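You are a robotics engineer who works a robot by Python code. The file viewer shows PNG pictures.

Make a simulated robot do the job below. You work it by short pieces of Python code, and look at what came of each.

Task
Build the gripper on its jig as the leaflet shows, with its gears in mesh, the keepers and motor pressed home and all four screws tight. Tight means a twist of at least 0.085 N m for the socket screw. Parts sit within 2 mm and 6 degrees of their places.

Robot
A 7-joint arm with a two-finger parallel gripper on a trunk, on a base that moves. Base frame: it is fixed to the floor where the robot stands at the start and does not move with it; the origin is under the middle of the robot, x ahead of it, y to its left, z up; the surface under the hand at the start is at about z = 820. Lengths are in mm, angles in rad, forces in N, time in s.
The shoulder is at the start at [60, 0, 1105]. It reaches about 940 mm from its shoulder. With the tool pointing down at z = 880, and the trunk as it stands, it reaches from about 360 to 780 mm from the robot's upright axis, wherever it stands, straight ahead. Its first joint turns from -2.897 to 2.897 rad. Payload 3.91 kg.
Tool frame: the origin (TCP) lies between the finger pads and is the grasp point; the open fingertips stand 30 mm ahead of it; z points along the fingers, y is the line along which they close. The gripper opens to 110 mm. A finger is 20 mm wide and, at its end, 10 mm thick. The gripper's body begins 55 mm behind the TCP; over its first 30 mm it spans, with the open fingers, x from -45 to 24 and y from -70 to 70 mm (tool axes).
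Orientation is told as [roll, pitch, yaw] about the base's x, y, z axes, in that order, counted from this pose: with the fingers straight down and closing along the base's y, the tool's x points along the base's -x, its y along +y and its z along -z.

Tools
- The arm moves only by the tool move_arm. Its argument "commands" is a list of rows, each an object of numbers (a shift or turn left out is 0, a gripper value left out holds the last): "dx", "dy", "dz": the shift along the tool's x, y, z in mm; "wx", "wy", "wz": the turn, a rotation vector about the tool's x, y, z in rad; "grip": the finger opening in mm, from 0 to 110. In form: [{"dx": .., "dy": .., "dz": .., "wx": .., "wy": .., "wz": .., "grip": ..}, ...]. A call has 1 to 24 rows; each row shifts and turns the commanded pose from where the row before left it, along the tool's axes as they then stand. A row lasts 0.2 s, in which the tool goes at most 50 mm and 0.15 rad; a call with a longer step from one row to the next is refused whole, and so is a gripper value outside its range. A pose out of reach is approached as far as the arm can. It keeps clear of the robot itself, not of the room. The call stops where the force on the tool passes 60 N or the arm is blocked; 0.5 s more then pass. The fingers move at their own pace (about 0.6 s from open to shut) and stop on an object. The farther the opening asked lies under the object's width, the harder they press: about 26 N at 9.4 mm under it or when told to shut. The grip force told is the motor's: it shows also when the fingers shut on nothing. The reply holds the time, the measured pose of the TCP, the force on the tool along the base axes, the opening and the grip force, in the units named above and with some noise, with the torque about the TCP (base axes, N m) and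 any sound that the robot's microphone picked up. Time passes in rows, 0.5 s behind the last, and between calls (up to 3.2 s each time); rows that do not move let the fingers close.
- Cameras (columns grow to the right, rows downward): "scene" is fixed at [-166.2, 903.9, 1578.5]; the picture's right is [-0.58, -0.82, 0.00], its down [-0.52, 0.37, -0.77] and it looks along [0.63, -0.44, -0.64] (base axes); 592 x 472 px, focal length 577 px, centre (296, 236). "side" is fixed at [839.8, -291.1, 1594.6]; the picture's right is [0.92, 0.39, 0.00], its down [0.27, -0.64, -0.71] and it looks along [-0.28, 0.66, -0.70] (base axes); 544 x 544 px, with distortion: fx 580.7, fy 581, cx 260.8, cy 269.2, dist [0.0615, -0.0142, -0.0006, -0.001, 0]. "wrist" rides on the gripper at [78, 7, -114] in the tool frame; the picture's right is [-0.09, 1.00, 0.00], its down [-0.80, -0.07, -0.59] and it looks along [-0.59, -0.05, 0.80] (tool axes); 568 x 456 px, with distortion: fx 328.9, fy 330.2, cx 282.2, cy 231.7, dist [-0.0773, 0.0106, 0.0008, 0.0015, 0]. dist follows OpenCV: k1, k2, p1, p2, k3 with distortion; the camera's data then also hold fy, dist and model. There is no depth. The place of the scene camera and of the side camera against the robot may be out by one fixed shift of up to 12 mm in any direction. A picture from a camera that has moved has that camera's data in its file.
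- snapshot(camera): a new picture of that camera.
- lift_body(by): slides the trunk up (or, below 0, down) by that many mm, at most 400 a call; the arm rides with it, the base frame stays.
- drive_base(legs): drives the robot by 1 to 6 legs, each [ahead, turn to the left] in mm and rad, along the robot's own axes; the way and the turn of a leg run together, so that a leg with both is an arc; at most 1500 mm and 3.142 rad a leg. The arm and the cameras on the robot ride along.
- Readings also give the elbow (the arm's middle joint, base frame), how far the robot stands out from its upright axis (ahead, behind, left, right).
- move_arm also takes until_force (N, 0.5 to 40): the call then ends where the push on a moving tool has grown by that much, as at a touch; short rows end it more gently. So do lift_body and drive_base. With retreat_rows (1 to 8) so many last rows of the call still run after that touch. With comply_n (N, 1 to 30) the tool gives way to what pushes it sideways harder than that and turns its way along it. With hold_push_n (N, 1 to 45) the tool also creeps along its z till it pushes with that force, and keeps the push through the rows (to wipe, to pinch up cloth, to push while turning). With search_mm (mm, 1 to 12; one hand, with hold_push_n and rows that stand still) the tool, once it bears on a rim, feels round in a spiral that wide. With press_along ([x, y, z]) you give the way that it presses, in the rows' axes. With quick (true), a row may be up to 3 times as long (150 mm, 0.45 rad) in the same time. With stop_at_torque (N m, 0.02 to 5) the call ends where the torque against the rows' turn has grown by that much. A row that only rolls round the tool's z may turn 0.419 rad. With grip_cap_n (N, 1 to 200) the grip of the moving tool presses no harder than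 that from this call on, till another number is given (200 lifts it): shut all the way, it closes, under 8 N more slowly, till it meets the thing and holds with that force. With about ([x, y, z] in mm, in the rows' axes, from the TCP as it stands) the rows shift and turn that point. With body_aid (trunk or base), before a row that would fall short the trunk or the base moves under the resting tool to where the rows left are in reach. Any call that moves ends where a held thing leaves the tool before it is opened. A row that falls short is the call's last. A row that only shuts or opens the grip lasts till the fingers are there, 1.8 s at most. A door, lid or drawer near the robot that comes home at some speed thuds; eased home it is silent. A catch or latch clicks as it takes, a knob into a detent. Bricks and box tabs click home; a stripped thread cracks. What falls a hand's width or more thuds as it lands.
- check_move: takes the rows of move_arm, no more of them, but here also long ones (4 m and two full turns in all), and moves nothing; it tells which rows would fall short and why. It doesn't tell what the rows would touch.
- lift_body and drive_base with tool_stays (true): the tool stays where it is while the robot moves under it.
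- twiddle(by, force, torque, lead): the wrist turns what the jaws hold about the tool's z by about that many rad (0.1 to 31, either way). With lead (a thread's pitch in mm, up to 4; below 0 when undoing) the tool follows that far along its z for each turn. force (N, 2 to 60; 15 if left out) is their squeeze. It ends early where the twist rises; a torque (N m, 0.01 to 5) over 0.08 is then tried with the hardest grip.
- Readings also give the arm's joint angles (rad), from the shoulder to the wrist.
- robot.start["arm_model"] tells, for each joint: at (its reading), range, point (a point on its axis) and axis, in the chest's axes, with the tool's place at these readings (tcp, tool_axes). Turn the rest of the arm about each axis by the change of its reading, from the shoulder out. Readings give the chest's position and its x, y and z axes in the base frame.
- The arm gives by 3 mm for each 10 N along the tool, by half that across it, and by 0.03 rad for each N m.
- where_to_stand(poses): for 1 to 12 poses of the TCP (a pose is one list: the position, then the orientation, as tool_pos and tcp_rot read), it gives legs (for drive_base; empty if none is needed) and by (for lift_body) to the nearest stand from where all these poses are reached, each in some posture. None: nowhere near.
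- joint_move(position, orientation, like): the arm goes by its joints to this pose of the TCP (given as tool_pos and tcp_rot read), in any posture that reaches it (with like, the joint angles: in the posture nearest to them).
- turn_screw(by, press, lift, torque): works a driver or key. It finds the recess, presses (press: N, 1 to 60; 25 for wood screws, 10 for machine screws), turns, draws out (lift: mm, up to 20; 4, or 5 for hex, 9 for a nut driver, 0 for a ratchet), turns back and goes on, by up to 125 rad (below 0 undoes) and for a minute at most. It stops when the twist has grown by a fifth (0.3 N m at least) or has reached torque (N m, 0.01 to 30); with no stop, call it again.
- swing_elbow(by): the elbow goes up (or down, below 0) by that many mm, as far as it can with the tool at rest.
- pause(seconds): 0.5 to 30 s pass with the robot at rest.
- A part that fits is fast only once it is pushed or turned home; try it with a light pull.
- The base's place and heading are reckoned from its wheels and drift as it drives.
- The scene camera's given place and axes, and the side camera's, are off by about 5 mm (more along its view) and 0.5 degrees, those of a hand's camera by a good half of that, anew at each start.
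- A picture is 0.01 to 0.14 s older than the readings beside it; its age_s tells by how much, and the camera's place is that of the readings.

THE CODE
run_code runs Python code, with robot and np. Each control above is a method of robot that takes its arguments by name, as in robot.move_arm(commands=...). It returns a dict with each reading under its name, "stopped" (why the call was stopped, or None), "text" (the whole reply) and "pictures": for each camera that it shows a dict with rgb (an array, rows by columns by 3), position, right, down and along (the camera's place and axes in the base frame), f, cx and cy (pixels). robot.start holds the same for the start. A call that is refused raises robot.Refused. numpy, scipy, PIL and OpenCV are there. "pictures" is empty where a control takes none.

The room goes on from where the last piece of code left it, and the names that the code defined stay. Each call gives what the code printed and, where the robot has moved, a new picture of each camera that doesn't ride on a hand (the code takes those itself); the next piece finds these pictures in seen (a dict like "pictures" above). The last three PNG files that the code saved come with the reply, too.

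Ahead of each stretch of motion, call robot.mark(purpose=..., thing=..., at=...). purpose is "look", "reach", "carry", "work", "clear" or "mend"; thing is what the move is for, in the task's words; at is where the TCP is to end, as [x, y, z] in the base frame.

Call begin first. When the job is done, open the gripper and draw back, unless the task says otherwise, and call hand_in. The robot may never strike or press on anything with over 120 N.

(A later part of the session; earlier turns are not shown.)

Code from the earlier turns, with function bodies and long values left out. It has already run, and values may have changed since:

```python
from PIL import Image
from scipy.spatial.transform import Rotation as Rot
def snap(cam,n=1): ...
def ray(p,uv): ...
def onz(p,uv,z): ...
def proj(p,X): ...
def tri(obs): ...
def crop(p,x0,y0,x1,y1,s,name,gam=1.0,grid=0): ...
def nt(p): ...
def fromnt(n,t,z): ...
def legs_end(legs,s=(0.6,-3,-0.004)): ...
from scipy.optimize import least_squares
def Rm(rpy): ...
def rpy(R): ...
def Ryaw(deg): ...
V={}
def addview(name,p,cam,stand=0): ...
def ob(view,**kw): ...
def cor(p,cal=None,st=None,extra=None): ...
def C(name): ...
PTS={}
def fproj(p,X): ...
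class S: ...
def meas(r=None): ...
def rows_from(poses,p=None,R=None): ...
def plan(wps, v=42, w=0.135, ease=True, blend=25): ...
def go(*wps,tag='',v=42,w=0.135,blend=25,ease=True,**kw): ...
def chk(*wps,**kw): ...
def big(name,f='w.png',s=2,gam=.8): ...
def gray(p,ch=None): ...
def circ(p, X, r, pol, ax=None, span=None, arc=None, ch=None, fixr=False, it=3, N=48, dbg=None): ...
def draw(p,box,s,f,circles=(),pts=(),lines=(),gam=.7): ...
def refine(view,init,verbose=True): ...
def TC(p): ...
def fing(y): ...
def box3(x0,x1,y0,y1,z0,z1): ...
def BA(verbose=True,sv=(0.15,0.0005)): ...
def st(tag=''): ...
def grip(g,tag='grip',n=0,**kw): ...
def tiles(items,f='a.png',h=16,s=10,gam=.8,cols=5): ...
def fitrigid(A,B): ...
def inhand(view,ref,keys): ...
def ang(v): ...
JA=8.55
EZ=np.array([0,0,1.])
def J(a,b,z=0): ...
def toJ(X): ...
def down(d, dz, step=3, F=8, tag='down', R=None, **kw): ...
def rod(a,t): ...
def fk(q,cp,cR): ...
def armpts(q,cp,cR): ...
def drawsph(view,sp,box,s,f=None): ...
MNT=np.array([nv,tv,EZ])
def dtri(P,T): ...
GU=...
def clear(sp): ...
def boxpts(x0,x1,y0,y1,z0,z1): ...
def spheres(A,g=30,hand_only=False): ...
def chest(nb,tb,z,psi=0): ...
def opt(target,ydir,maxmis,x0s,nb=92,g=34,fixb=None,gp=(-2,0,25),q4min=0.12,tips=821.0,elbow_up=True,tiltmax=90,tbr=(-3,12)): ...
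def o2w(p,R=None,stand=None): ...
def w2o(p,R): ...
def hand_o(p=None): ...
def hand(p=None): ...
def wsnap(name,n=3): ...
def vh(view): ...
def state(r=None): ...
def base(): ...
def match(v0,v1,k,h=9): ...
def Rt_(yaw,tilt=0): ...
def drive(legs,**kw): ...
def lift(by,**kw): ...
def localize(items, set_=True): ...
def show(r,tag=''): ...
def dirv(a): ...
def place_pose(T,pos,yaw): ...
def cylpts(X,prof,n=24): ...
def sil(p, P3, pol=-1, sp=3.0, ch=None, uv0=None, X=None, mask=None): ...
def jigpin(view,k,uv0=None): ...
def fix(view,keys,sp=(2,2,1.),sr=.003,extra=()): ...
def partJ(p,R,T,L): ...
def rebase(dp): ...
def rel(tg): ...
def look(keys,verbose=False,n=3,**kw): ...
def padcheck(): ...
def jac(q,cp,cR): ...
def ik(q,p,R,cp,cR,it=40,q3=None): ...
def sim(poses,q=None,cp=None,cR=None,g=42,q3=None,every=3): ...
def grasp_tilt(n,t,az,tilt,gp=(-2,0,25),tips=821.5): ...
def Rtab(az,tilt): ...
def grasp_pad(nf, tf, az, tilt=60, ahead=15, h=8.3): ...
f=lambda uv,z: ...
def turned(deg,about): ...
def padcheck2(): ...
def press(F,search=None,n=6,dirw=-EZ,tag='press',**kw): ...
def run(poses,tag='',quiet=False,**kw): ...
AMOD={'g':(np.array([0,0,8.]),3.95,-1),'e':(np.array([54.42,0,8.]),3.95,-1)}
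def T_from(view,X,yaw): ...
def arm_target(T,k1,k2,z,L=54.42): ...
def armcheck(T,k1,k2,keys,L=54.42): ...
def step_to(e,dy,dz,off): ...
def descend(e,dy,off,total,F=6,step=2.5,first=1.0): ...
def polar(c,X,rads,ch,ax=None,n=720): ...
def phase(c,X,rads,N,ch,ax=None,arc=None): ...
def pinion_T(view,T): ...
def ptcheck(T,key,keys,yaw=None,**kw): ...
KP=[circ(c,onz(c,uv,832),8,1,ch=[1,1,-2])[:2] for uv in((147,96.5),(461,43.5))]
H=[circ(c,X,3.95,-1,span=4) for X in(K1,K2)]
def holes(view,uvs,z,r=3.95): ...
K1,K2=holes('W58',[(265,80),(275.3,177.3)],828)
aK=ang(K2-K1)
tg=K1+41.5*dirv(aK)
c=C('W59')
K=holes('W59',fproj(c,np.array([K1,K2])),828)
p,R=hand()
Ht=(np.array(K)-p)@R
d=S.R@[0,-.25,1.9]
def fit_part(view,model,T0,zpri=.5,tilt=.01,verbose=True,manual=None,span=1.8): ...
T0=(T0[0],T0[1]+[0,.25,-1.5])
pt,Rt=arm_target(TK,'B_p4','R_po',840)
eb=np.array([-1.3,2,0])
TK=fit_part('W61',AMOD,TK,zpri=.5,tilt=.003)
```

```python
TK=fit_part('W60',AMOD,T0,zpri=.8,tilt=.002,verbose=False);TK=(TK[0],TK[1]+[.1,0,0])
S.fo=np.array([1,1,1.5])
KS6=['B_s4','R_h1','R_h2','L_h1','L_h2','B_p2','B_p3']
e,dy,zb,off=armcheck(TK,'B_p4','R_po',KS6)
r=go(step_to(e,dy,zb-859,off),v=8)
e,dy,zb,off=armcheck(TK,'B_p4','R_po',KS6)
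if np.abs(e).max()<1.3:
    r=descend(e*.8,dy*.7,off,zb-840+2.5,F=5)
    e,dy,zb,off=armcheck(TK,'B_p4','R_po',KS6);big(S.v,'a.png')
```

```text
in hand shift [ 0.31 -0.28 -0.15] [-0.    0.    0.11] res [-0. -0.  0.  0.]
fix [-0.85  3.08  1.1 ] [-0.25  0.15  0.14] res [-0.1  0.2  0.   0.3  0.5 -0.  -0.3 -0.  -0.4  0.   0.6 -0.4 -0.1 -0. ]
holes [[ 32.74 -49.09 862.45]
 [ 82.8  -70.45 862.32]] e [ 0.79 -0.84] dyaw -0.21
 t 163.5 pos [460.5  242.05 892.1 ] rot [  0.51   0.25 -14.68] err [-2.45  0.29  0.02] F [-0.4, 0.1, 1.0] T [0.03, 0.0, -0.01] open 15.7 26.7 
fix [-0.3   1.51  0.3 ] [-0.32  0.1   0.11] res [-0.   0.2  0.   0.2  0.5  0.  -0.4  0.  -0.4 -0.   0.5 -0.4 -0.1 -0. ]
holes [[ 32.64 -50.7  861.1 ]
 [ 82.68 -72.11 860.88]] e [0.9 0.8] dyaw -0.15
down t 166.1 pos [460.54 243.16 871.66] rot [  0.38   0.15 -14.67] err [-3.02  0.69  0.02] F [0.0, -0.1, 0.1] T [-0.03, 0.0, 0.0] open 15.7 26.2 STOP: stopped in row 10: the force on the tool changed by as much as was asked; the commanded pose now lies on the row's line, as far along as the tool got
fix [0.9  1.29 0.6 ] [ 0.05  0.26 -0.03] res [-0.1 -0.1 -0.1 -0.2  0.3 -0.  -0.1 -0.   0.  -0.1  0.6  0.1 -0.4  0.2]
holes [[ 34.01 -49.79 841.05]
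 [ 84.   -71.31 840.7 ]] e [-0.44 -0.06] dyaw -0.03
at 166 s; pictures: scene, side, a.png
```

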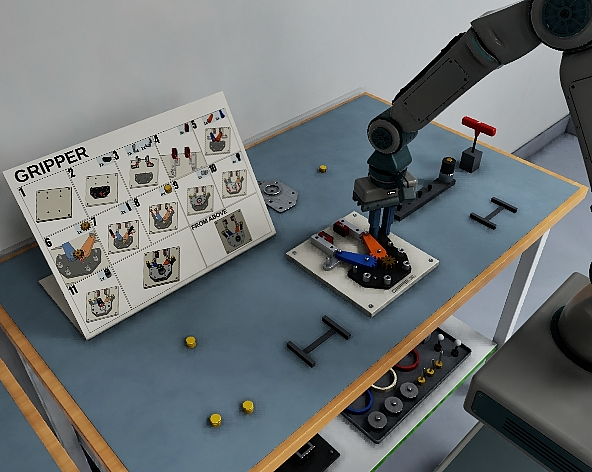

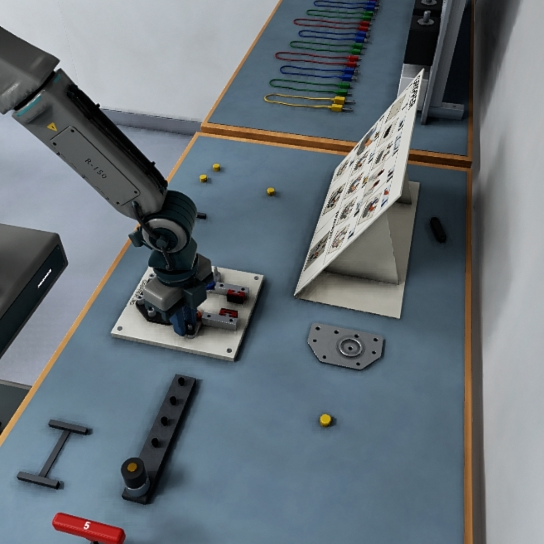

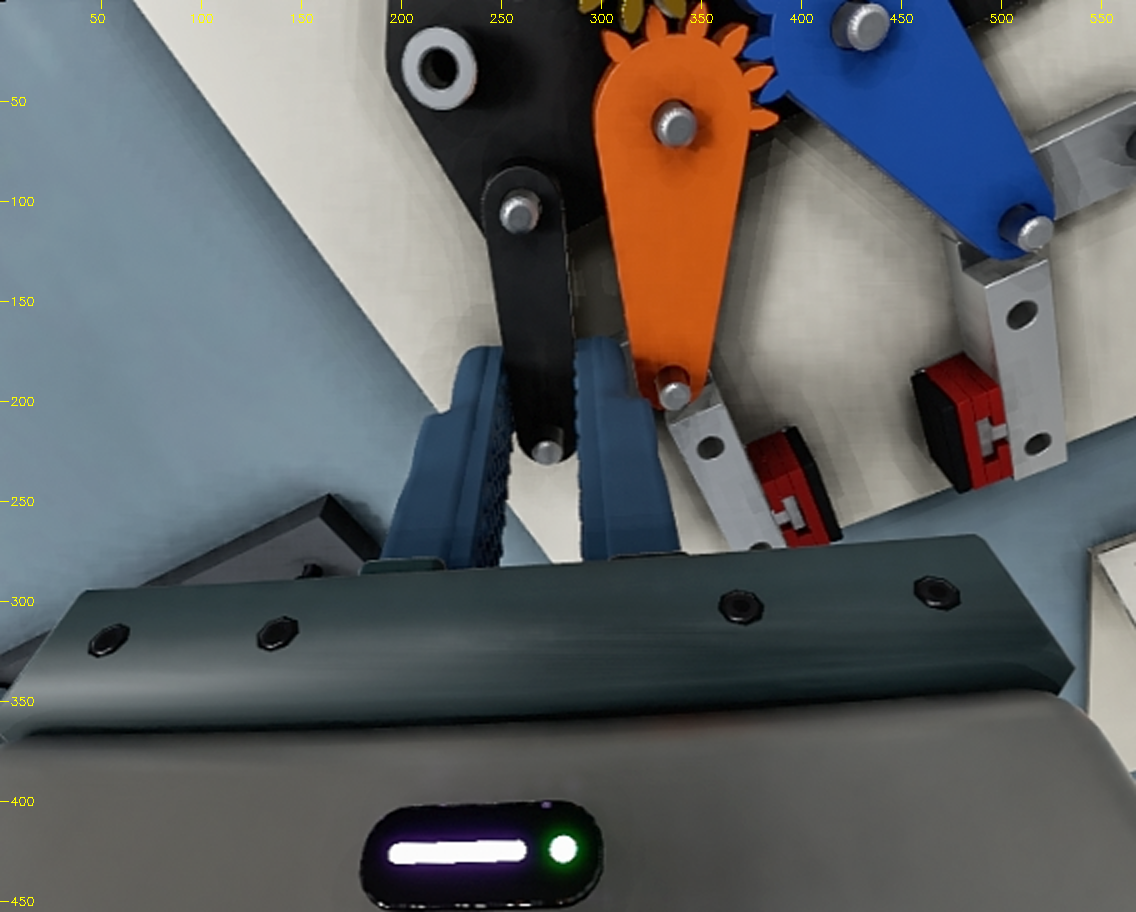

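```python
tc=TC(V['W61'])
for uv in((41,296),(491,267.5)):
    v=ray(tc,uv)[0];s=(-55-tc['position'][2])/v[2];print('body edge',tc['position']+s*v)
for uv in((0,350),(537,333.5),(527,345),(545,356)):
    v=ray(tc,uv)[0];s=(22-tc['position'][0])/v[0];print('body side at x=22',tc['position']+s*v)
SD6=snap('side',6);addview('SD6',SD6,'side');c=C('SD6');tp,tR=hand()
LL=[tp+np.array(l)@tR.T for l in box3(-22,22,-58,58,-105,-55)+box3(-45,-22,-20,20,-105,-55)]
a=draw(c,(130,235,230,345),8,None,lines=LL);b=draw(c,(380,0,490,135),6,None)
Image.fromarray(np.hstack([a[:810],b])).save('a.png')
f=lambda uv,z:np.r_[nt(onz(c,uv,z)),z]
print('foot',f((461,119.5),820),f((428,117),820),'panel',f((421,123.5),820),f((425,124),820),'cables',f((352,109),822),f((290,105),822))
```

```text
body edge [ 22.77 -53.74 -55.  ]
body edge [ 23.08  54.43 -55.  ]
body side at x=22 [ 22.   -55.19 -69.98]
body side at x=22 [ 22.    55.14 -72.35]
body side at x=22 [ 22.    51.86 -74.58]
body side at x=22 [ 22.    53.79 -77.09]
foot [ 937.72 1024.32  820.  ] [ 855.44 1017.75  820.  ] panel [840.08 980.91 820.  ] [850.06 980.79 820.  ] cables [ 658.95 1009.02  822.  ] [494.91 990.12 822.  ]
at 166 s; pictures: a.png
```

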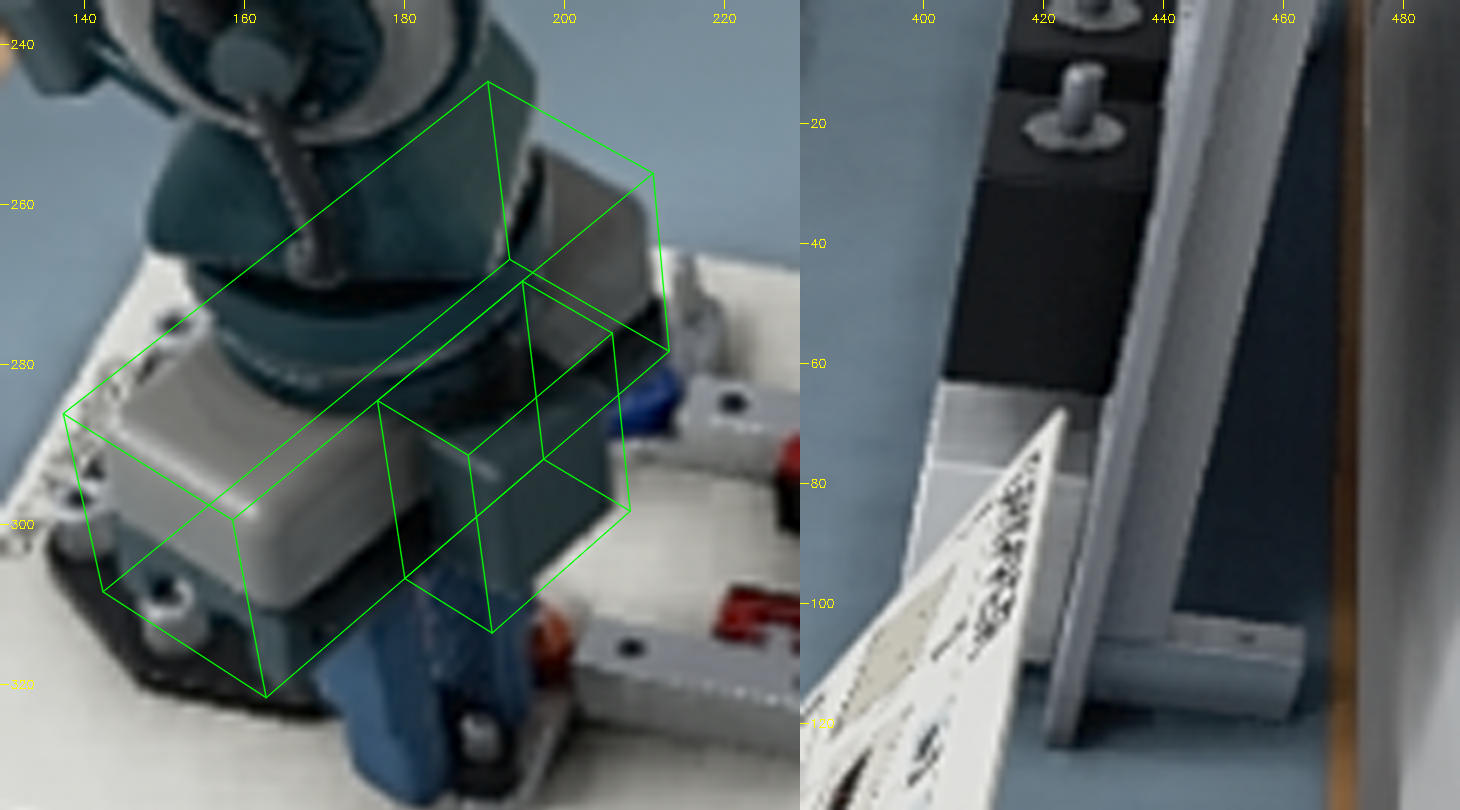

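```python
GU[0]=np.array([(693,388,822),(835,386,822),(777,386,1030)],float);GU[1]=np.array([(697,638,822),(845,636,822),(787,636,1030)],float)
BD=np.array([(654,307.5,824),(805,302.5,1082),(814,721,1082),(664,724,824)],float)
def surf(x0,x1,y0,y1,z0,z1,st=7):
    g=[np.linspace(a,b,max(2,int((b-a)/st)+1)) for a,b in((x0,x1),(y0,y1),(z0,z1))];P=np.stack(np.meshgrid(*g),-1).reshape(-1,3)
    m=np.zeros(len(P),bool)
    for i,(a,b) in enumerate(((x0,x1),(y0,y1),(z0,z1))):m|=np.isclose(P[:,i],a)|np.isclose(P[:,i],b)
    return P[m]
HB=np.vstack([surf(-24,24,-56,56,-104,-55),surf(-45,-24,-20,20,-104,-58)])
def spheres(A,g=30,hand_only=False):
    L=[];wr,el,sh=A['wr'],A['el'],A['sh'];u=(el-wr)/np.linalg.norm(el-wr)
    for s in np.linspace(0,1,7):L.append((*(sh+(el-sh)*s),62))
    for s in np.arange(60,352,15):L.append((*(wr+u*s),40 if s<100 else 45 if s<220 else 52))
    for s in(-18,0,18):L.append((*(wr+A['a6']*s),43))
    for s in(-46,46):L.append((*(wr+A['a6']*s),12))
    T=lambda x:A['tcp']+A['R']@np.array(x,float)
    L.append((*T([0,0,-160]),43));L.append((*T([0,0,-128]),40));L.append((*T([86,7,-125]),26));L.append((*T([55,5,-128]),16))
    F=np.vstack([surf(-10,10,g/2,g/2+15,-55,0),surf(-10,10,g/2,g/2+10,0,30)]);P=np.vstack([HB,F,F*[1,-1,1]])
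    return np.vstack([np.array(L),np.c_[A['tcp']+P@A['R'].T,np.zeros(len(P))]])
def clear(sp):
    P=sp[:,:3]@MNT.T;r=sp[:,3]
    return dict(board=np.minimum(dtri(P,BD[[0,1,2]]),dtri(P,BD[[0,2,3]]))-r-2,gus=np.minimum(dtri(P,GU[0]),dtri(P,GU[1]))-r-1.5,wall=983-P[:,0]-r)
LF=np.array([894.4,588.9]);LN=np.array([910.9,537.4]);lu=(LN-LF)/np.linalg.norm(LN-LF)
def grasp_link(u,az,tilt,side=0,h=1.5):
    R=Rtab(az,tilt);c=LF+u*lu;corner=fromnt(c[0],c[1],820+h)+side*dirv(az+JA+90);return corner-R@np.array([-10,0,30.]),R
ql=np.array([.19,1.38,0,.67,-1.28,.83,-1.38])
for nb,tb in((72,830),(72,880)):
  for tilt in(52,57,62):
    for az,side,g in((-72.2,0,28),(-77,0,30),(-77,6,40),(-82,0,32)):
        pg,Rg=grasp_link(9,az,tilt,side);cp,cR=chest(nb,tb,1010);q,e=ik(ql,pg,Rg,cp,cR,200,q3=0);A=armpts(q,cp,cR)
        print(nb,tb,tilt,az,side,'e %.1f'%e,{k:round(float(v.min())) for k,v in clear(spheres(A,g)).items()},'low %.0f'%(pg+HB@Rg.T)[:,2].min(),q,(MNT@A['wr']).round(0))
```

```text
72 830 52 -72.2 0 e 0.0 {'board': -5, 'gus': -1, 'wall': 47} low 848 [ 0.11  1.31 -0.    0.65 -1.02  1.01 -1.49] [842. 751. 974.]
72 830 52 -77 0 e 0.0 {'board': -3, 'gus': -1, 'wall': 42} low 848 [ 0.1   1.42  0.    0.42 -0.96  1.15 -1.55] [857. 755. 974.]
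72 830 52 -77 6 e 1.6 {'board': -2, 'gus': 1, 'wall': 37} low 848 [ 0.1   1.55  0.    0.15 -0.91  1.23 -1.67] [861. 756. 974.]
72 830 52 -82 0 e 18.5 {'board': 2, 'gus': -1, 'wall': 66} low 848 [ 0.1   1.66  0.    0.07 -0.86  1.38 -1.72] [855. 759. 920.]
72 830 57 -72.2 0 e 0.0 {'board': 6, 'gus': -1, 'wall': 49} low 840 [ 0.09  1.31  0.    0.7  -1.14  1.01 -1.38] [839. 763. 958.]
72 830 57 -77 0 e 0.0 {'board': 7, 'gus': -1, 'wall': 43} low 840 [ 0.09  1.41  0.    0.49 -1.07  1.14 -1.45] [854. 767. 958.]
72 830 57 -77 6 e 0.0 {'board': 8, 'gus': 0, 'wall': 37} low 840 [ 0.08  1.48  0.    0.34 -1.04  1.18 -1.52] [860. 768. 958.]
72 830 57 -82 0 e 14.5 {'board': 12, 'gus': -1, 'wall': 64} low 840 [ 0.08  1.68  0.    0.07 -0.97  1.37 -1.67] [854. 771. 905.]
72 830 62 -72.2 0 e 0.0 {'board': 14, 'gus': -1, 'wall': 51} low 832 [ 0.08  1.32 -0.    0.73 -1.26  1.03 -1.28] [835. 773. 941.]
72 830 62 -77 0 e 0.0 {'board': 16, 'gus': -1, 'wall': 45} low 832 [ 0.07  1.42  0.    0.52 -1.18  1.15 -1.36] [852. 778. 941.]
72 830 62 -77 6 e 0.0 {'board': 18, 'gus': 0, 'wall': 39} low 832 [ 0.07  1.47  0.    0.4  -1.16  1.17 -1.43] [857. 779. 941.]
72 830 62 -82 0 e 23.2 {'board': 21, 'gus': -1, 'wall': 59} low 832 [ 0.07  1.69  0.    0.07 -1.07  1.35 -1.61] [854. 782. 898.]
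72 880 52 -72.2 0 e 0.0 {'board': 1, 'gus': -1, 'wall': 47} low 848 [ 0.18  1.36 -0.    0.55 -0.99  0.98 -1.59] [842. 751. 974.]
72 880 52 -77 0 e 4.2 {'board': 4, 'gus': -1, 'wall': 48} low 848 [ 0.17  1.58  0.    0.11 -0.89  1.2  -1.75] [853. 755. 963.]
72 880 52 -77 6 e 31.1 {'board': 8, 'gus': -1, 'wall': 57} low 848 [ 0.17  1.64  0.    0.07 -0.86  1.24 -1.81] [850. 758. 933.]
72 880 52 -82 0 e 24.1 {'board': 11, 'gus': -1, 'wall': 72} low 848 [ 0.17  1.65  0.    0.07 -0.81  1.33 -1.76] [849. 760. 925.]
72 880 57 -72.2 0 e 0.0 {'board': 12, 'gus': -1, 'wall': 49} low 840 [ 0.16  1.35  0.    0.62 -1.13  0.97 -1.46] [839. 763. 958.]
72 880 57 -77 0 e 0.0 {'board': 14, 'gus': -1, 'wall': 43} low 840 [ 0.16  1.49  0.    0.32 -1.04  1.12 -1.57] [854. 767. 958.]
72 880 57 -77 6 e 4.7 {'board': 19, 'gus': -1, 'wall': 54} low 840 [ 0.15  1.66  0.    0.08 -0.97  1.22 -1.74] [850. 770. 916.]
72 880 57 -82 0 e 26.4 {'board': 23, 'gus': 0, 'wall': 78} low 840 [ 0.15  1.71  0.    0.07 -0.92  1.33 -1.74] [845. 773. 884.]
72 880 62 -72.2 0 e 0.0 {'board': 20, 'gus': -1, 'wall': 51} low 832 [ 0.15  1.35  0.    0.67 -1.26  0.98 -1.34] [835. 773. 941.]
72 880 62 -77 0 e 0.0 {'board': 23, 'gus': -1, 'wall': 45} low 832 [ 0.14  1.47  0.    0.41 -1.17  1.11 -1.45] [852. 778. 941.]
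72 880 62 -77 6 e 1.7 {'board': 26, 'gus': 0, 'wall': 41} low 832 [ 0.14  1.61  0.    0.12 -1.1   1.17 -1.6 ] [855. 780. 941.]
72 880 62 -82 0 e 36.5 {'board': 31, 'gus': -1, 'wall': 66} low 832 [ 0.13  1.69  0.    0.07 -1.02  1.3  -1.65] [849. 783. 899.]
at 166 s; pictures: none, as the robot has not moved
```

```python
import inspect
print(HB.min(0),HB.max(0),len(HB))
print(GU)
```

```text
(p, x0, x1, y0, y1, z, s, name=None, gam=1.0, grid=20)
[ -45.  -56. -104.] [ 24.  56. -55.] 630
[array([[ 693.,  388.,  822.],
       [ 835.,  386.,  822.],
       [ 777.,  386., 1030.]]), array([[ 697.,  638.,  822.],
       [ 845.,  636.,  822.],
       [ 787.,  636., 1030.]])]
at 166 s; pictures: none, as the robot has not moved
```

```python
robot.mark(purpose='clear',thing='link',at=[float(x) for x in S.p+[0,0,70]])
grip(19.8)
go((S.p+[0,0,70],None,None),v=30)
wsnap('L1done');big('L1done')
```

```text
grip t 166.8 pos [461.25 245.07 871.67] rot [  0.39   0.14 -15.15] err [-2.32  2.6   0.02] F [-0.2, -0.5, -0.4] T [0.01, 0.0, 0.01] open 19.3 0.0 
   > mean force: [-0.75, -1.42, 0.77]
 t 168.1 pos [462.83 246.02 940.47] rot [  0.36   0.14 -15.15] err [-0.74  3.55 -1.17] F [-0.1, 0.5, -0.6] T [0.02, 0.04, -0.03] open 19.3 0.0
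at 168 s; pictures: scene, side, w.png
```

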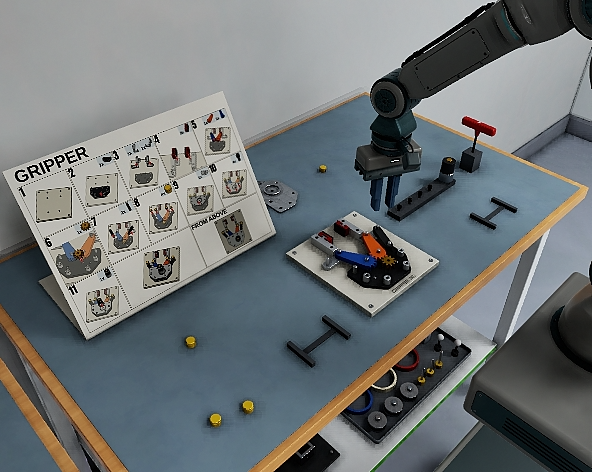

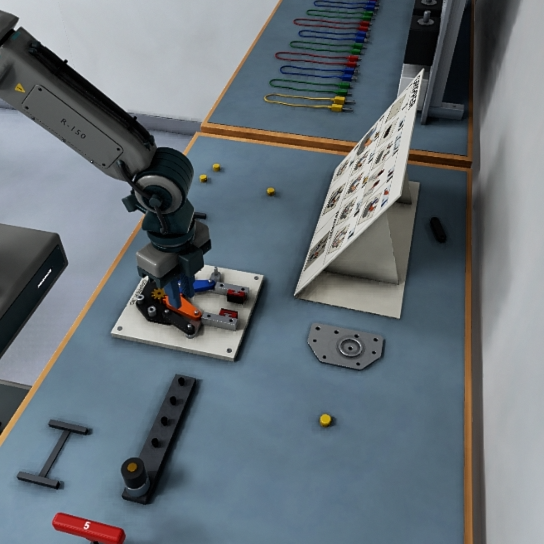

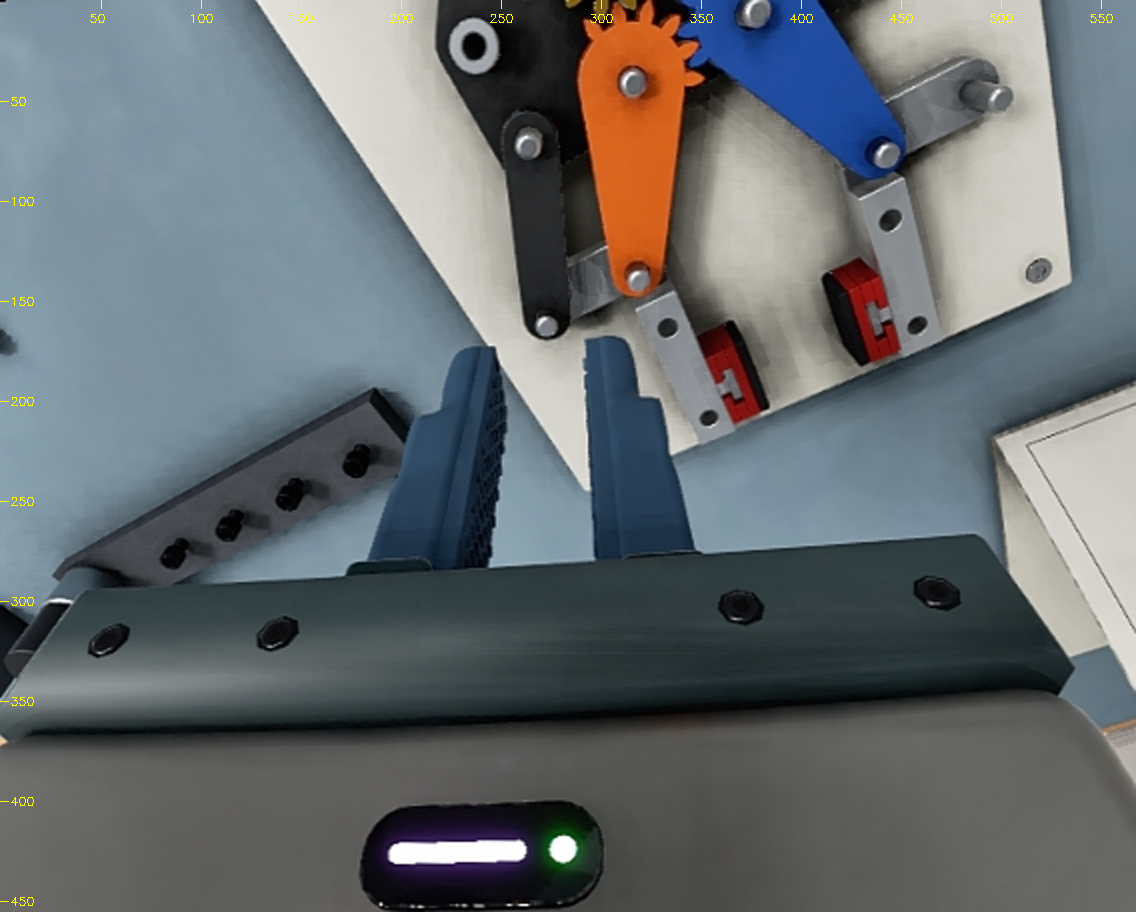

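```python
am=robot.start['arm_model'];print(am)
print(LF,LN,lu)
print(nt(J(0,0,840)),nt(PTS['B_p1']),nt(PTS['L_po']),nt(PTS['R_po']))
p=snap('side',4);addview('sideL',p,'side');crop(p,280,60,500,330,4,'a.png',.8,20)
```

```text
{'at': [-0.06231, 0.2248, 0.01815, 1.97117, -0.00524, 0.94562, 0.0829], 'range': [[-2.86234, 2.86234], [-1.46608, 2.05949], [-2.56563, 2.56563], [0.03491, 2.56563], [-2.86234, 2.86234], [-2.00713, 2.00713], [-3.00197, 3.00197]], 'point': [[60.0, -0.1, -159.9], [60.0, -0.1, 0.1], [85.3, 1.5, 111.2], [181.2, 8.1, 362.1], [293.8, 17.3, 327.2], [486.1, 33.3, 187.9], [486.1, 33.3, 117.9]], 'axis': [[0.0, 0.0001, -1.0], [-0.0623, 0.9981, 0.0001], [0.2225, 0.0138, 0.9748], [-0.0799, 0.9968, 0.0041], [0.8081, 0.0672, -0.5853], [-0.0829, 0.9966, -0.0001], [0.0, -0.0001, -1.0]], 'slides': [False, False, False, False, False, False, False], 'tcp': [486.1, 33.3, -17.1], 'tool_axes': [[-1.0, -0.0001, 0.0], [-0.0001, 1.0, -0.0001], [0.0, -0.0001, -1.0]]}
[894.4 588.9] [910.9 537.4] [ 0.31 -0.95]
[420.02 239.45] [453.52 289.33] [503.32 311.25] [503.62 168.05]
at 168 s; pictures: a.png
```

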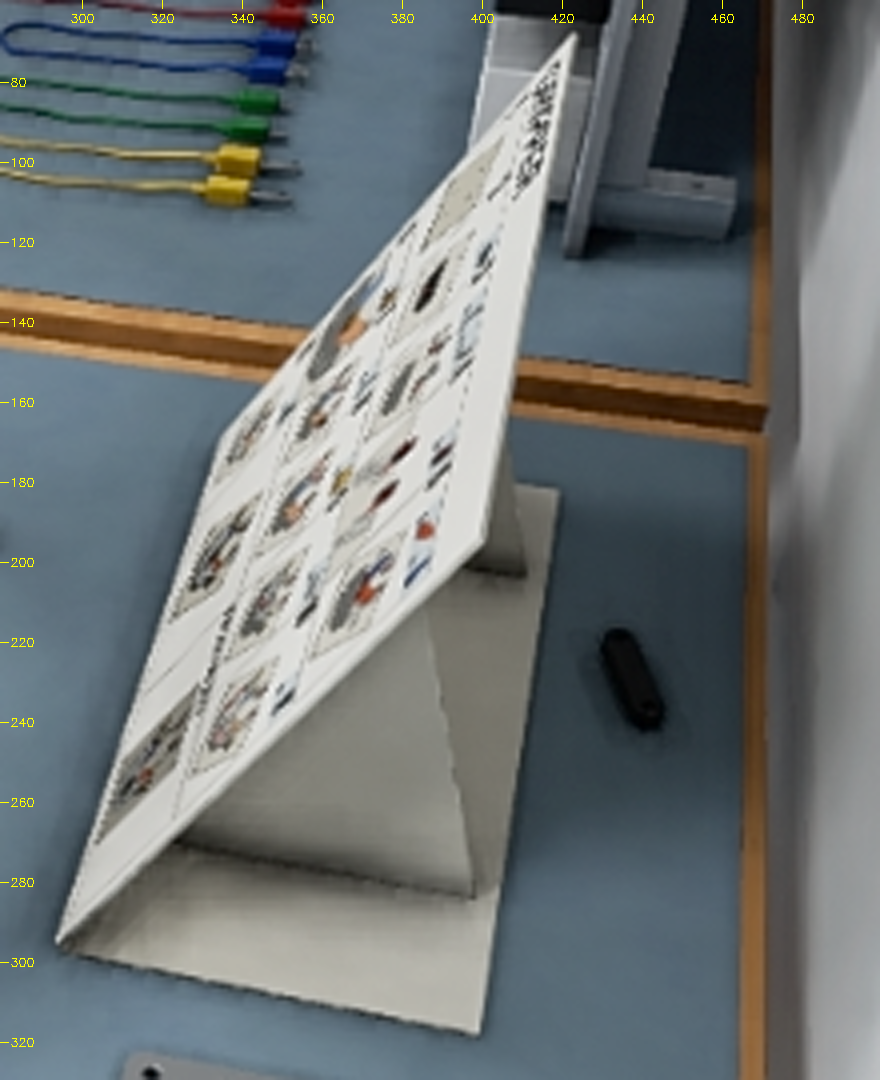

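```python
def ev(nb,tb,cz,az,tilt,u,side,g=None,psi=0,q0=None,roll=0):
    p,R=grasp_link(u,az,tilt,side)
    if roll:
        tip=p+R@[-10,0,30.];R=R@rod(EZ,np.radians(roll));p=tip-R@[-10,0,30.]
    cp,cR=chest(nb,tb,cz,psi);g=g or 16+2*abs(side)+12
    wr=p-205*R[:,2];sh=cp+cR@[60,0,0];d=np.linalg.norm(wr-sh)
    q,e=ik(np.array([0.1,1.35,0,0.7,-1.25,1.0,-1.3]) if q0 is None else q0,p,R,cp,cR)
    A=armpts(q,cp,cR);sp=spheres(A,g);cl=clear(sp)
    return dict(d=round(d),e=round(e,1),low=round((p+HB@R.T)[:,2].min()-820,1),**{k:round(float(v.min()),1) for k,v in cl.items()},wr=(MNT@wr).round(0),q4=round(q[3],2))
print(np.degrees(np.arctan2(lu[1],lu[0])))
for az in(-72,-75,-78):
  for tilt in(58,62):
    for side in(0,10,18):
      print(az,tilt,side,ev(76,830,990,az,tilt,6,side))
```

```text
-72.23514669930253
-72 58 0 {'d': 704, 'e': np.float64(0.0), 'low': np.float64(18.5), 'board': 9.7, 'gus': -1.0, 'wall': 50.2, 'wr': array([836., 768., 955.]), 'q4': np.float64(0.78)}
-72 58 10 {'d': 713, 'e': np.float64(0.0), 'low': np.float64(18.5), 'board': 9.6, 'gus': -1.0, 'wall': 40.8, 'wr': array([846., 771., 955.]), 'q4': np.float64(0.68)}
-72 58 18 {'d': 721, 'e': np.float64(0.0), 'low': np.float64(18.5), 'board': 10.8, 'gus': 5.0, 'wall': 26.4, 'wr': array([853., 773., 955.]), 'q4': np.float64(0.59)}
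-72 62 0 {'d': 701, 'e': np.float64(0.0), 'low': np.float64(11.9), 'board': 16.5, 'gus': -1.3, 'wall': 51.8, 'wr': array([834., 776., 941.]), 'q4': np.float64(0.8)}
-72 62 10 {'d': 711, 'e': np.float64(0.0), 'low': np.float64(11.9), 'board': 17.2, 'gus': -1.4, 'wall': 42.0, 'wr': array([843., 779., 941.]), 'q4': np.float64(0.71)}
-72 62 18 {'d': 718, 'e': np.float64(0.0), 'low': np.float64(11.9), 'board': 18.8, 'gus': 5.4, 'wall': 26.8, 'wr': array([851., 782., 941.]), 'q4': np.float64(0.62)}
-75 58 0 {'d': 713, 'e': np.float64(0.0), 'low': np.float64(18.5), 'board': 9.5, 'gus': -1.0, 'wall': 46.7, 'wr': array([846., 771., 955.]), 'q4': np.float64(0.68)}
-75 58 10 {'d': 723, 'e': np.float64(0.0), 'low': np.float64(18.5), 'board': 10.8, 'gus': 2.6, 'wall': 37.0, 'wr': array([856., 773., 955.]), 'q4': np.float64(0.56)}
-75 58 18 {'d': 730, 'e': np.float64(0.0), 'low': np.float64(18.5), 'board': 13.6, 'gus': 9.0, 'wall': 26.1, 'wr': array([863., 775., 955.]), 'q4': np.float64(0.4)}
-75 62 0 {'d': 711, 'e': np.float64(0.0), 'low': np.float64(11.9), 'board': 17.1, 'gus': -1.0, 'wall': 48.0, 'wr': array([844., 779., 941.]), 'q4': np.float64(0.7)}
-75 62 10 {'d': 721, 'e': np.float64(0.0), 'low': np.float64(11.9), 'board': 18.9, 'gus': 2.3, 'wall': 38.3, 'wr': array([853., 782., 941.]), 'q4': np.float64(0.59)}
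-75 62 18 {'d': 728, 'e': np.float64(0.0), 'low': np.float64(11.9), 'board': 21.3, 'gus': 9.3, 'wall': 26.4, 'wr': array([861., 784., 941.]), 'q4': np.float64(0.45)}
-78 58 0 {'d': 723, 'e': np.float64(0.0), 'low': np.float64(18.5), 'board': 10.7, 'gus': -0.7, 'wall': 43.2, 'wr': array([856., 773., 955.]), 'q4': np.float64(0.55)}
-78 58 10 {'d': 733, 'e': np.float64(0.0), 'low': np.float64(18.5), 'board': 14.1, 'gus': 6.0, 'wall': 33.5, 'wr': array([866., 775., 955.]), 'q4': np.float64(0.33)}
-78 58 18 {'d': 740, 'e': np.float64(8.3), 'low': np.float64(18.5), 'board': 9.4, 'gus': 32.7, 'wall': 11.7, 'wr': array([874., 777., 955.]), 'q4': np.float64(0.29)}
-78 62 0 {'d': 721, 'e': np.float64(0.0), 'low': np.float64(11.9), 'board': 18.9, 'gus': -0.8, 'wall': 44.3, 'wr': array([854., 782., 941.]), 'q4': np.float64(0.58)}
-78 62 10 {'d': 731, 'e': np.float64(0.0), 'low': np.float64(11.9), 'board': 21.5, 'gus': 6.5, 'wall': 34.5, 'wr': array([864., 784., 941.]), 'q4': np.float64(0.38)}
-78 62 18 {'d': 739, 'e': np.float64(45.6), 'low': np.float64(11.9), 'board': 23.7, 'gus': 8.4, 'wall': 31.7, 'wr': array([872., 785., 941.]), 'q4': np.float64(0.07)}
at 168 s; pictures: none, as the robot has not moved
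```

```python
c=C('sideL');base()
for uv in[(195,135),(120,125),(30,120),(5,200),(5,140)]:print(uv,nt(onz(c,uv,0)))
def rect(n0,n1,t0,t1,z):return [fromnt(n0,t0,z),fromnt(n1,t0,z),fromnt(n1,t1,z),fromnt(n0,t1,z),fromnt(n0,t0,z)]
L=[[fromnt(n,t,0) for t in np.linspace(300,1200,10)] for n in(-100,0,100,200,300)]+[[fromnt(n,t,0) for n in np.linspace(-100,300,5)] for t in(600,830,1100)]
draw(c,(0,0,280,400),3,'a.png',lines=L)
p=snap('scene',4);addview('sceneL',p,'scene');crop(p,0,236,592,472,2,'b.png',.7,50)
```

```text
base n,t [  0.16 121.43] z 1009.1 heading 0.09483445187381179 q [-0.06  0.32  0.07  2.02 -0.02  0.81  0.55]
(195, 135) [-212.6  2047.64]
(120, 125) [-623.58 2039.54]
(30, 120) [-1096.57  1961.98]
(5, 200) [-846.42 1318.57]
(5, 140) [-1114.79  1755.22]
at 168 s; pictures: a.png, b.png
```

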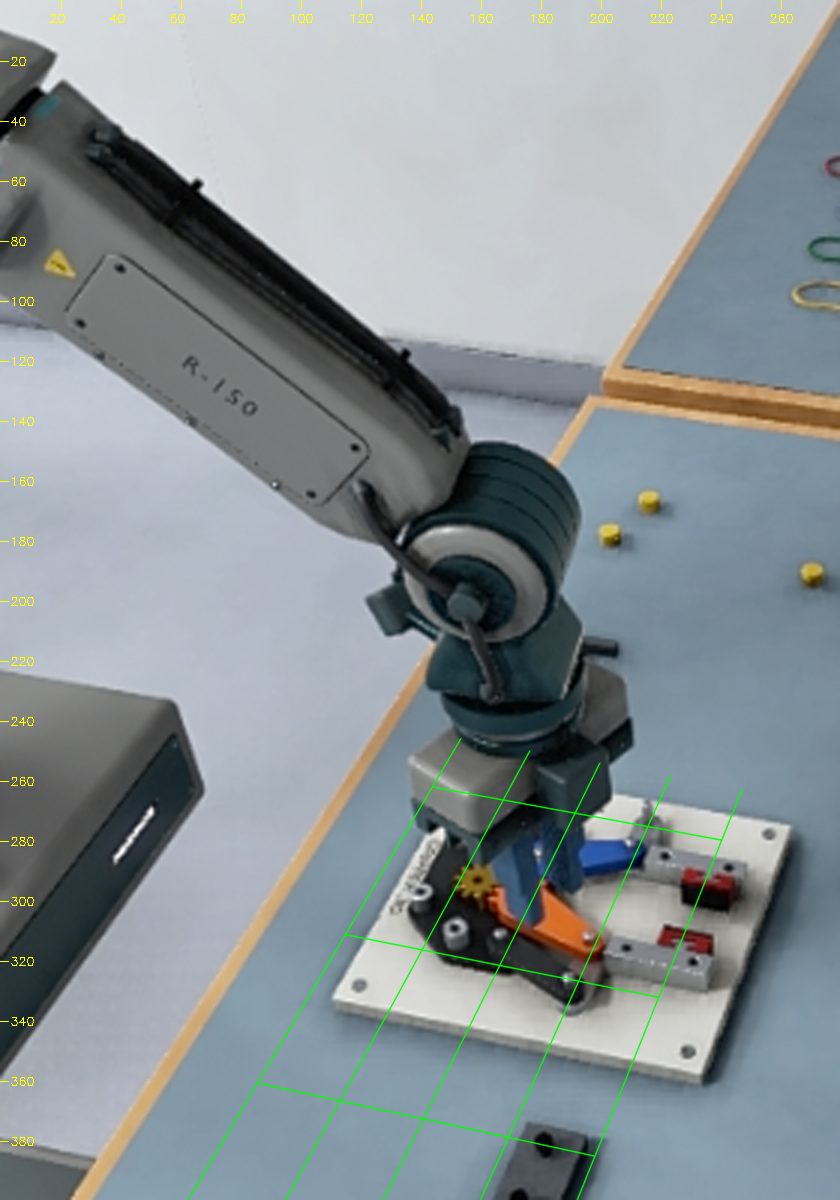

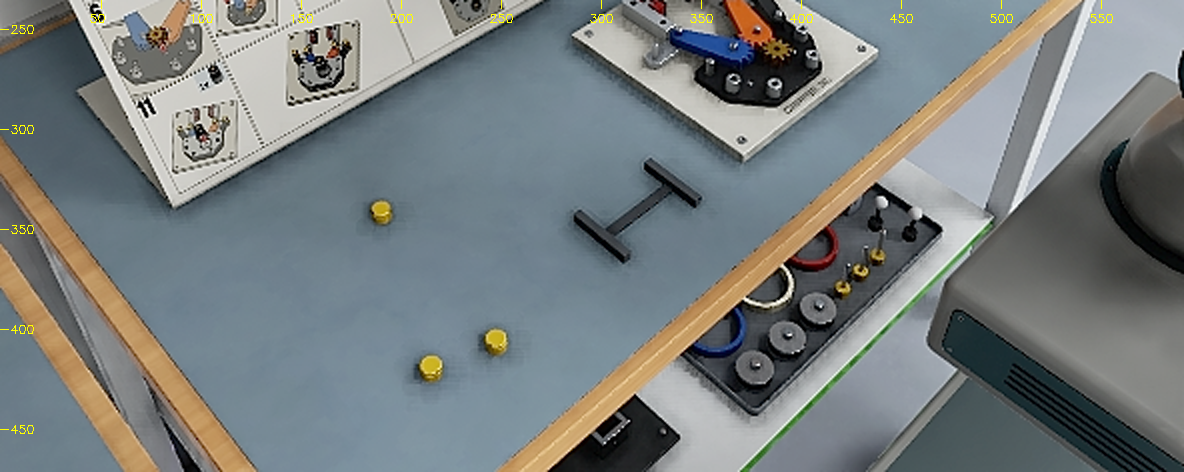

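```python
robot.mark(purpose='reach',thing='second link',at=[float(x) for x in grasp_link(4,-75,62,10)[0]])
drive([[0,float(np.radians(92.3))]])
wsnap('fl1');big('fl1')
```

```text
drive t 172.3 pos [-162.41  592.16  939.7 ] rot [ 0.38  0.19 78.07] err [0. 0. 0.] F [0.1, 0.2, -0.6] T [0.0, -0.04, 0.0] open 19.3 0.1 
base n,t [  0.05 121.35] z 1009.1 heading 92.81182470257568 q [-0.05  0.32  0.07  2.02 -0.02  0.81  0.54]
at 172 s; pictures: scene, side, w.png
```

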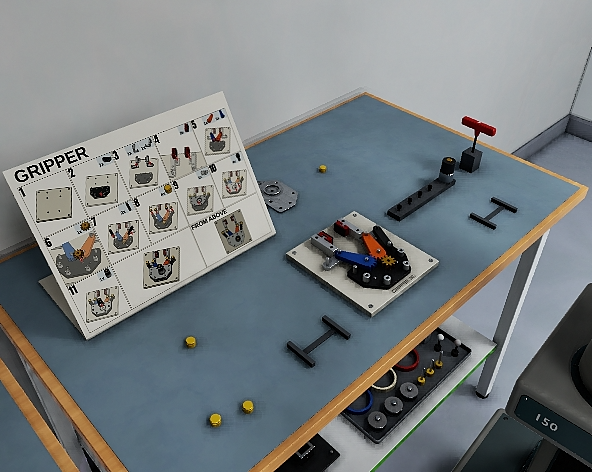

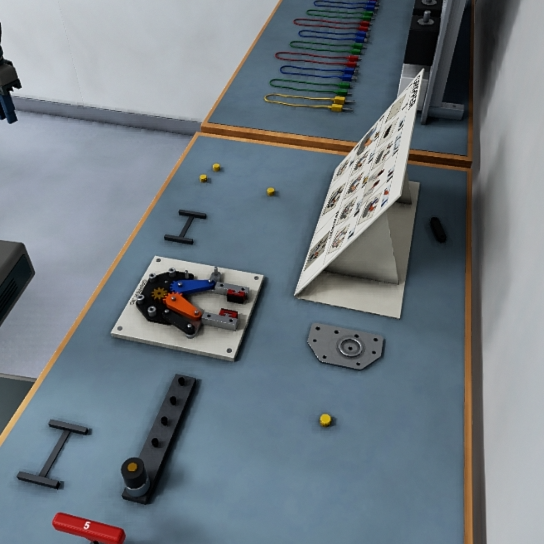

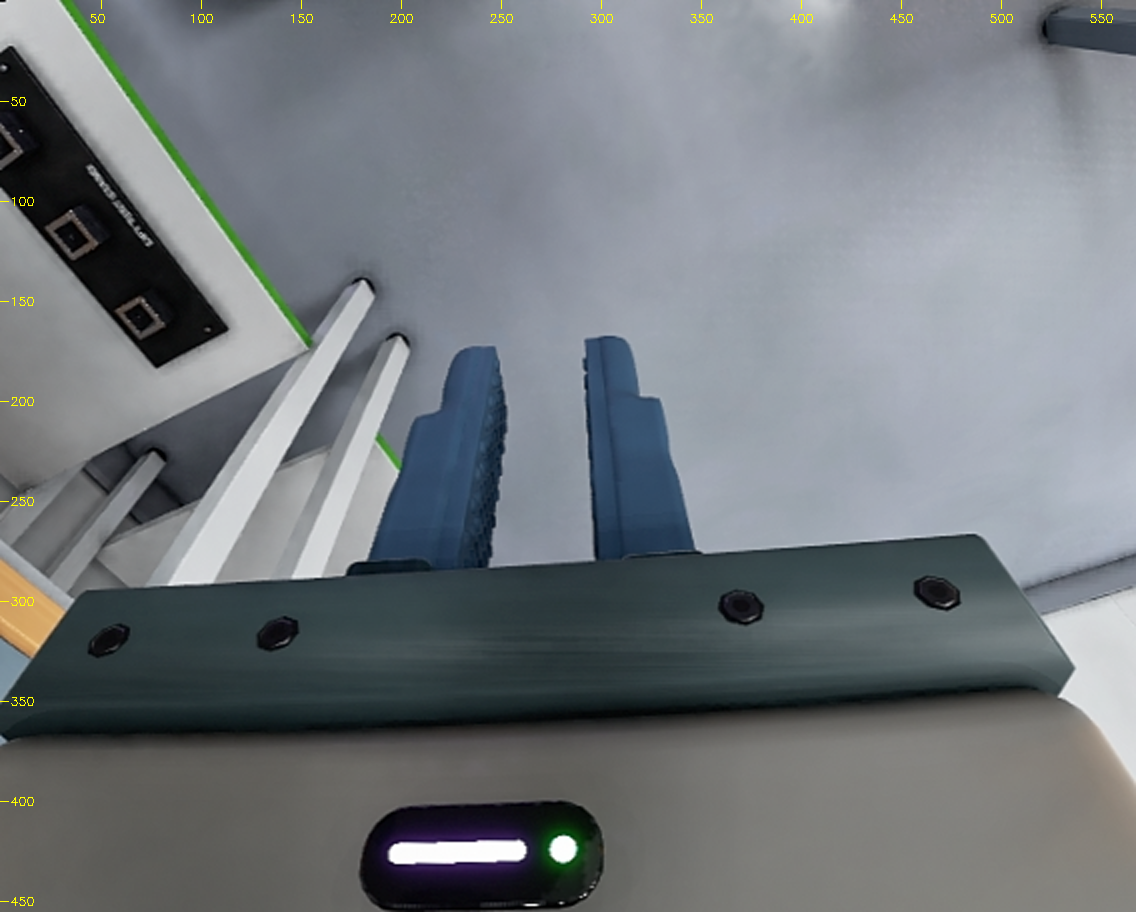

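```python
c=C('fl1')
for nm,uv in dict(post=(523,14),post2=(524,22),leg1a=(176,140),leg1b=(187,144),leg1c=(181,139),leg2a=(194,168),leg2b=(205,171)).items():print(nm,nt(onz(c,uv,0)))
crop(V['fl1'],120,110,240,250,7,'a.png',.8,10)
crop(V['fl1'],440,0,568,100,6,'b.png',.8,10)
```

```text
post [-723.38  852.18]
post2 [-724.65  874.48]
leg1a [368.59 751.76]
leg1b [343.49 779.73]
leg1c [351.57 756.37]
leg2a [371.54 863.47]
leg2b [343.13 890.16]
at 172 s; pictures: a.png, b.png
```

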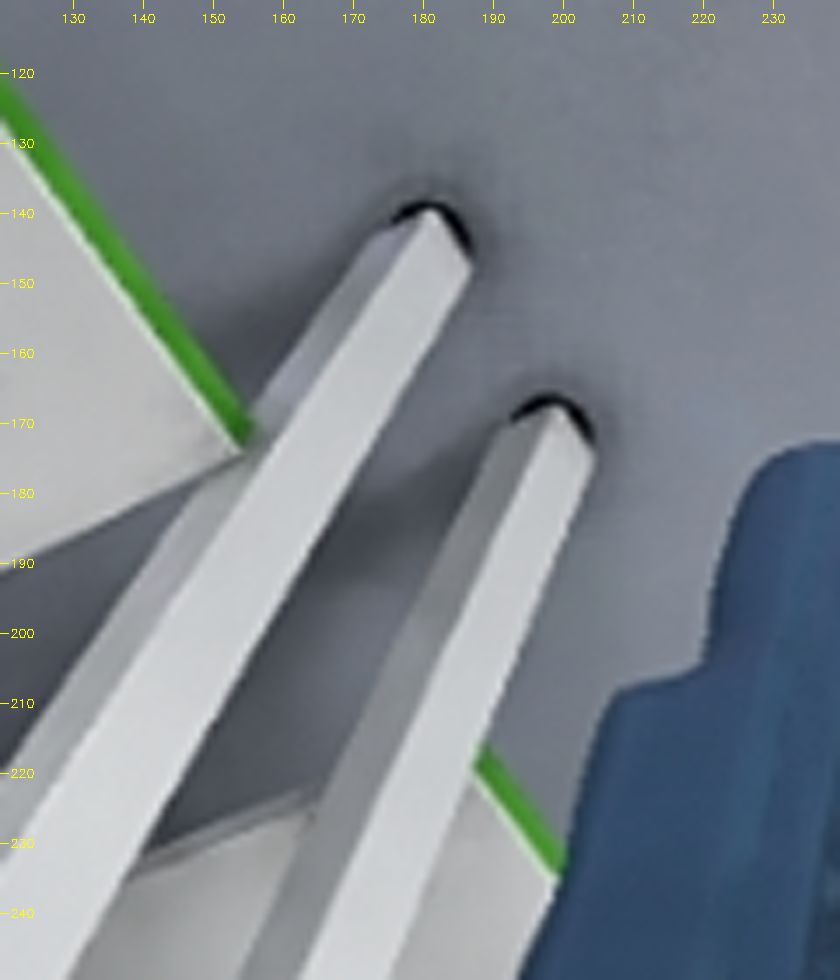

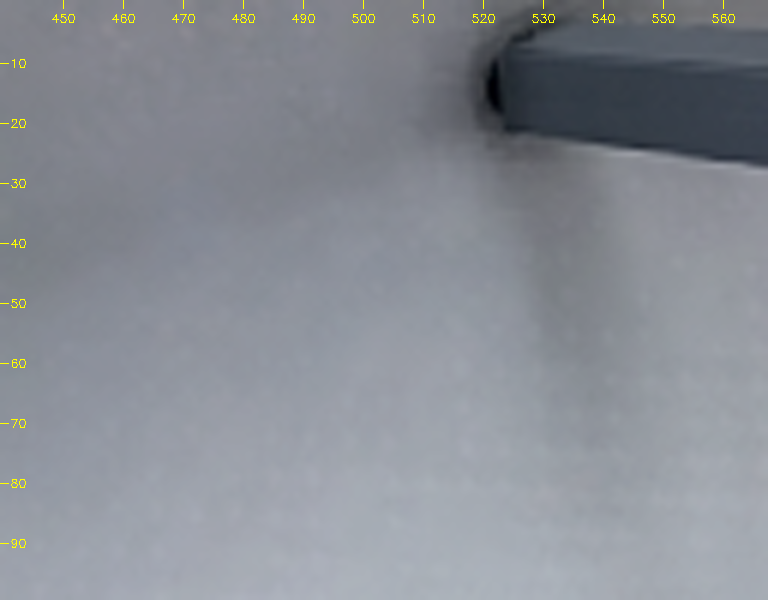

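```python
for tb in(790,810,830,860,890):
  for az,tilt,u,side in((-76,62,4,10),(-78,62,4,10)):
      print(tb,az,tilt,side,ev(80,tb,1009,az,tilt,u,side))
```

```text
790 -76 62 10 {'d': 720, 'e': np.float64(0.0), 'low': np.float64(11.9), 'board': 15.7, 'gus': 4.2, 'wall': 37.6, 'wr': array([856., 784., 941.]), 'q4': np.float64(0.6)}
790 -78 62 10 {'d': 726, 'e': np.float64(0.0), 'low': np.float64(11.9), 'board': 16.6, 'gus': 6.8, 'wall': 35.1, 'wr': array([863., 786., 941.]), 'q4': np.float64(0.49)}
810 -76 62 10 {'d': 720, 'e': np.float64(0.0), 'low': np.float64(11.9), 'board': 18.6, 'gus': 4.2, 'wall': 37.6, 'wr': array([856., 784., 941.]), 'q4': np.float64(0.6)}
810 -78 62 10 {'d': 727, 'e': np.float64(0.0), 'low': np.float64(11.9), 'board': 19.9, 'gus': 6.8, 'wall': 35.1, 'wr': array([863., 786., 941.]), 'q4': np.float64(0.48)}
830 -76 62 10 {'d': 721, 'e': np.float64(0.0), 'low': np.float64(11.9), 'board': 21.4, 'gus': 4.2, 'wall': 37.6, 'wr': array([856., 784., 941.]), 'q4': np.float64(0.58)}
830 -78 62 10 {'d': 728, 'e': np.float64(0.0), 'low': np.float64(11.9), 'board': 23.1, 'gus': 6.8, 'wall': 35.1, 'wr': array([863., 786., 941.]), 'q4': np.float64(0.46)}
860 -76 62 10 {'d': 723, 'e': np.float64(0.0), 'low': np.float64(11.9), 'board': 25.7, 'gus': 4.2, 'wall': 37.6, 'wr': array([856., 784., 941.]), 'q4': np.float64(0.54)}
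860 -78 62 10 {'d': 730, 'e': np.float64(0.0), 'low': np.float64(11.9), 'board': 27.9, 'gus': 6.9, 'wall': 35.1, 'wr': array([863., 786., 941.]), 'q4': np.float64(0.41)}
890 -76 62 10 {'d': 727, 'e': np.float64(0.0), 'low': np.float64(11.9), 'board': 30.0, 'gus': 4.2, 'wall': 37.7, 'wr': array([856., 784., 941.]), 'q4': np.float64(0.48)}
890 -78 62 10 {'d': 734, 'e': np.float64(0.0), 'low': np.float64(11.9), 'board': 33.3, 'gus': 6.8, 'wall': 35.2, 'wr': array([863., 786., 941.]), 'q4': np.float64(0.22)}
at 172 s; pictures: none, as the robot has not moved
```

```python
drive([[710,0],[0,float(np.radians(-92.8))]])
wsnap('fl2');big('fl2')
```

```text
drive t 180.1 pos [317.61 943.31 940.4 ] rot [  0.48   0.18 -13.65] err [0. 0. 0.] F [-0.1, -0.4, -1.3] T [0.0, -0.02, 0.02] open 19.3 0.0 
base n,t [-36.97 826.52] z 1009.5 heading 1.1215993274262974 q [-0.05  0.32  0.07  2.02 -0.02  0.81  0.54]
at 180 s; pictures: scene, side, w.png
```

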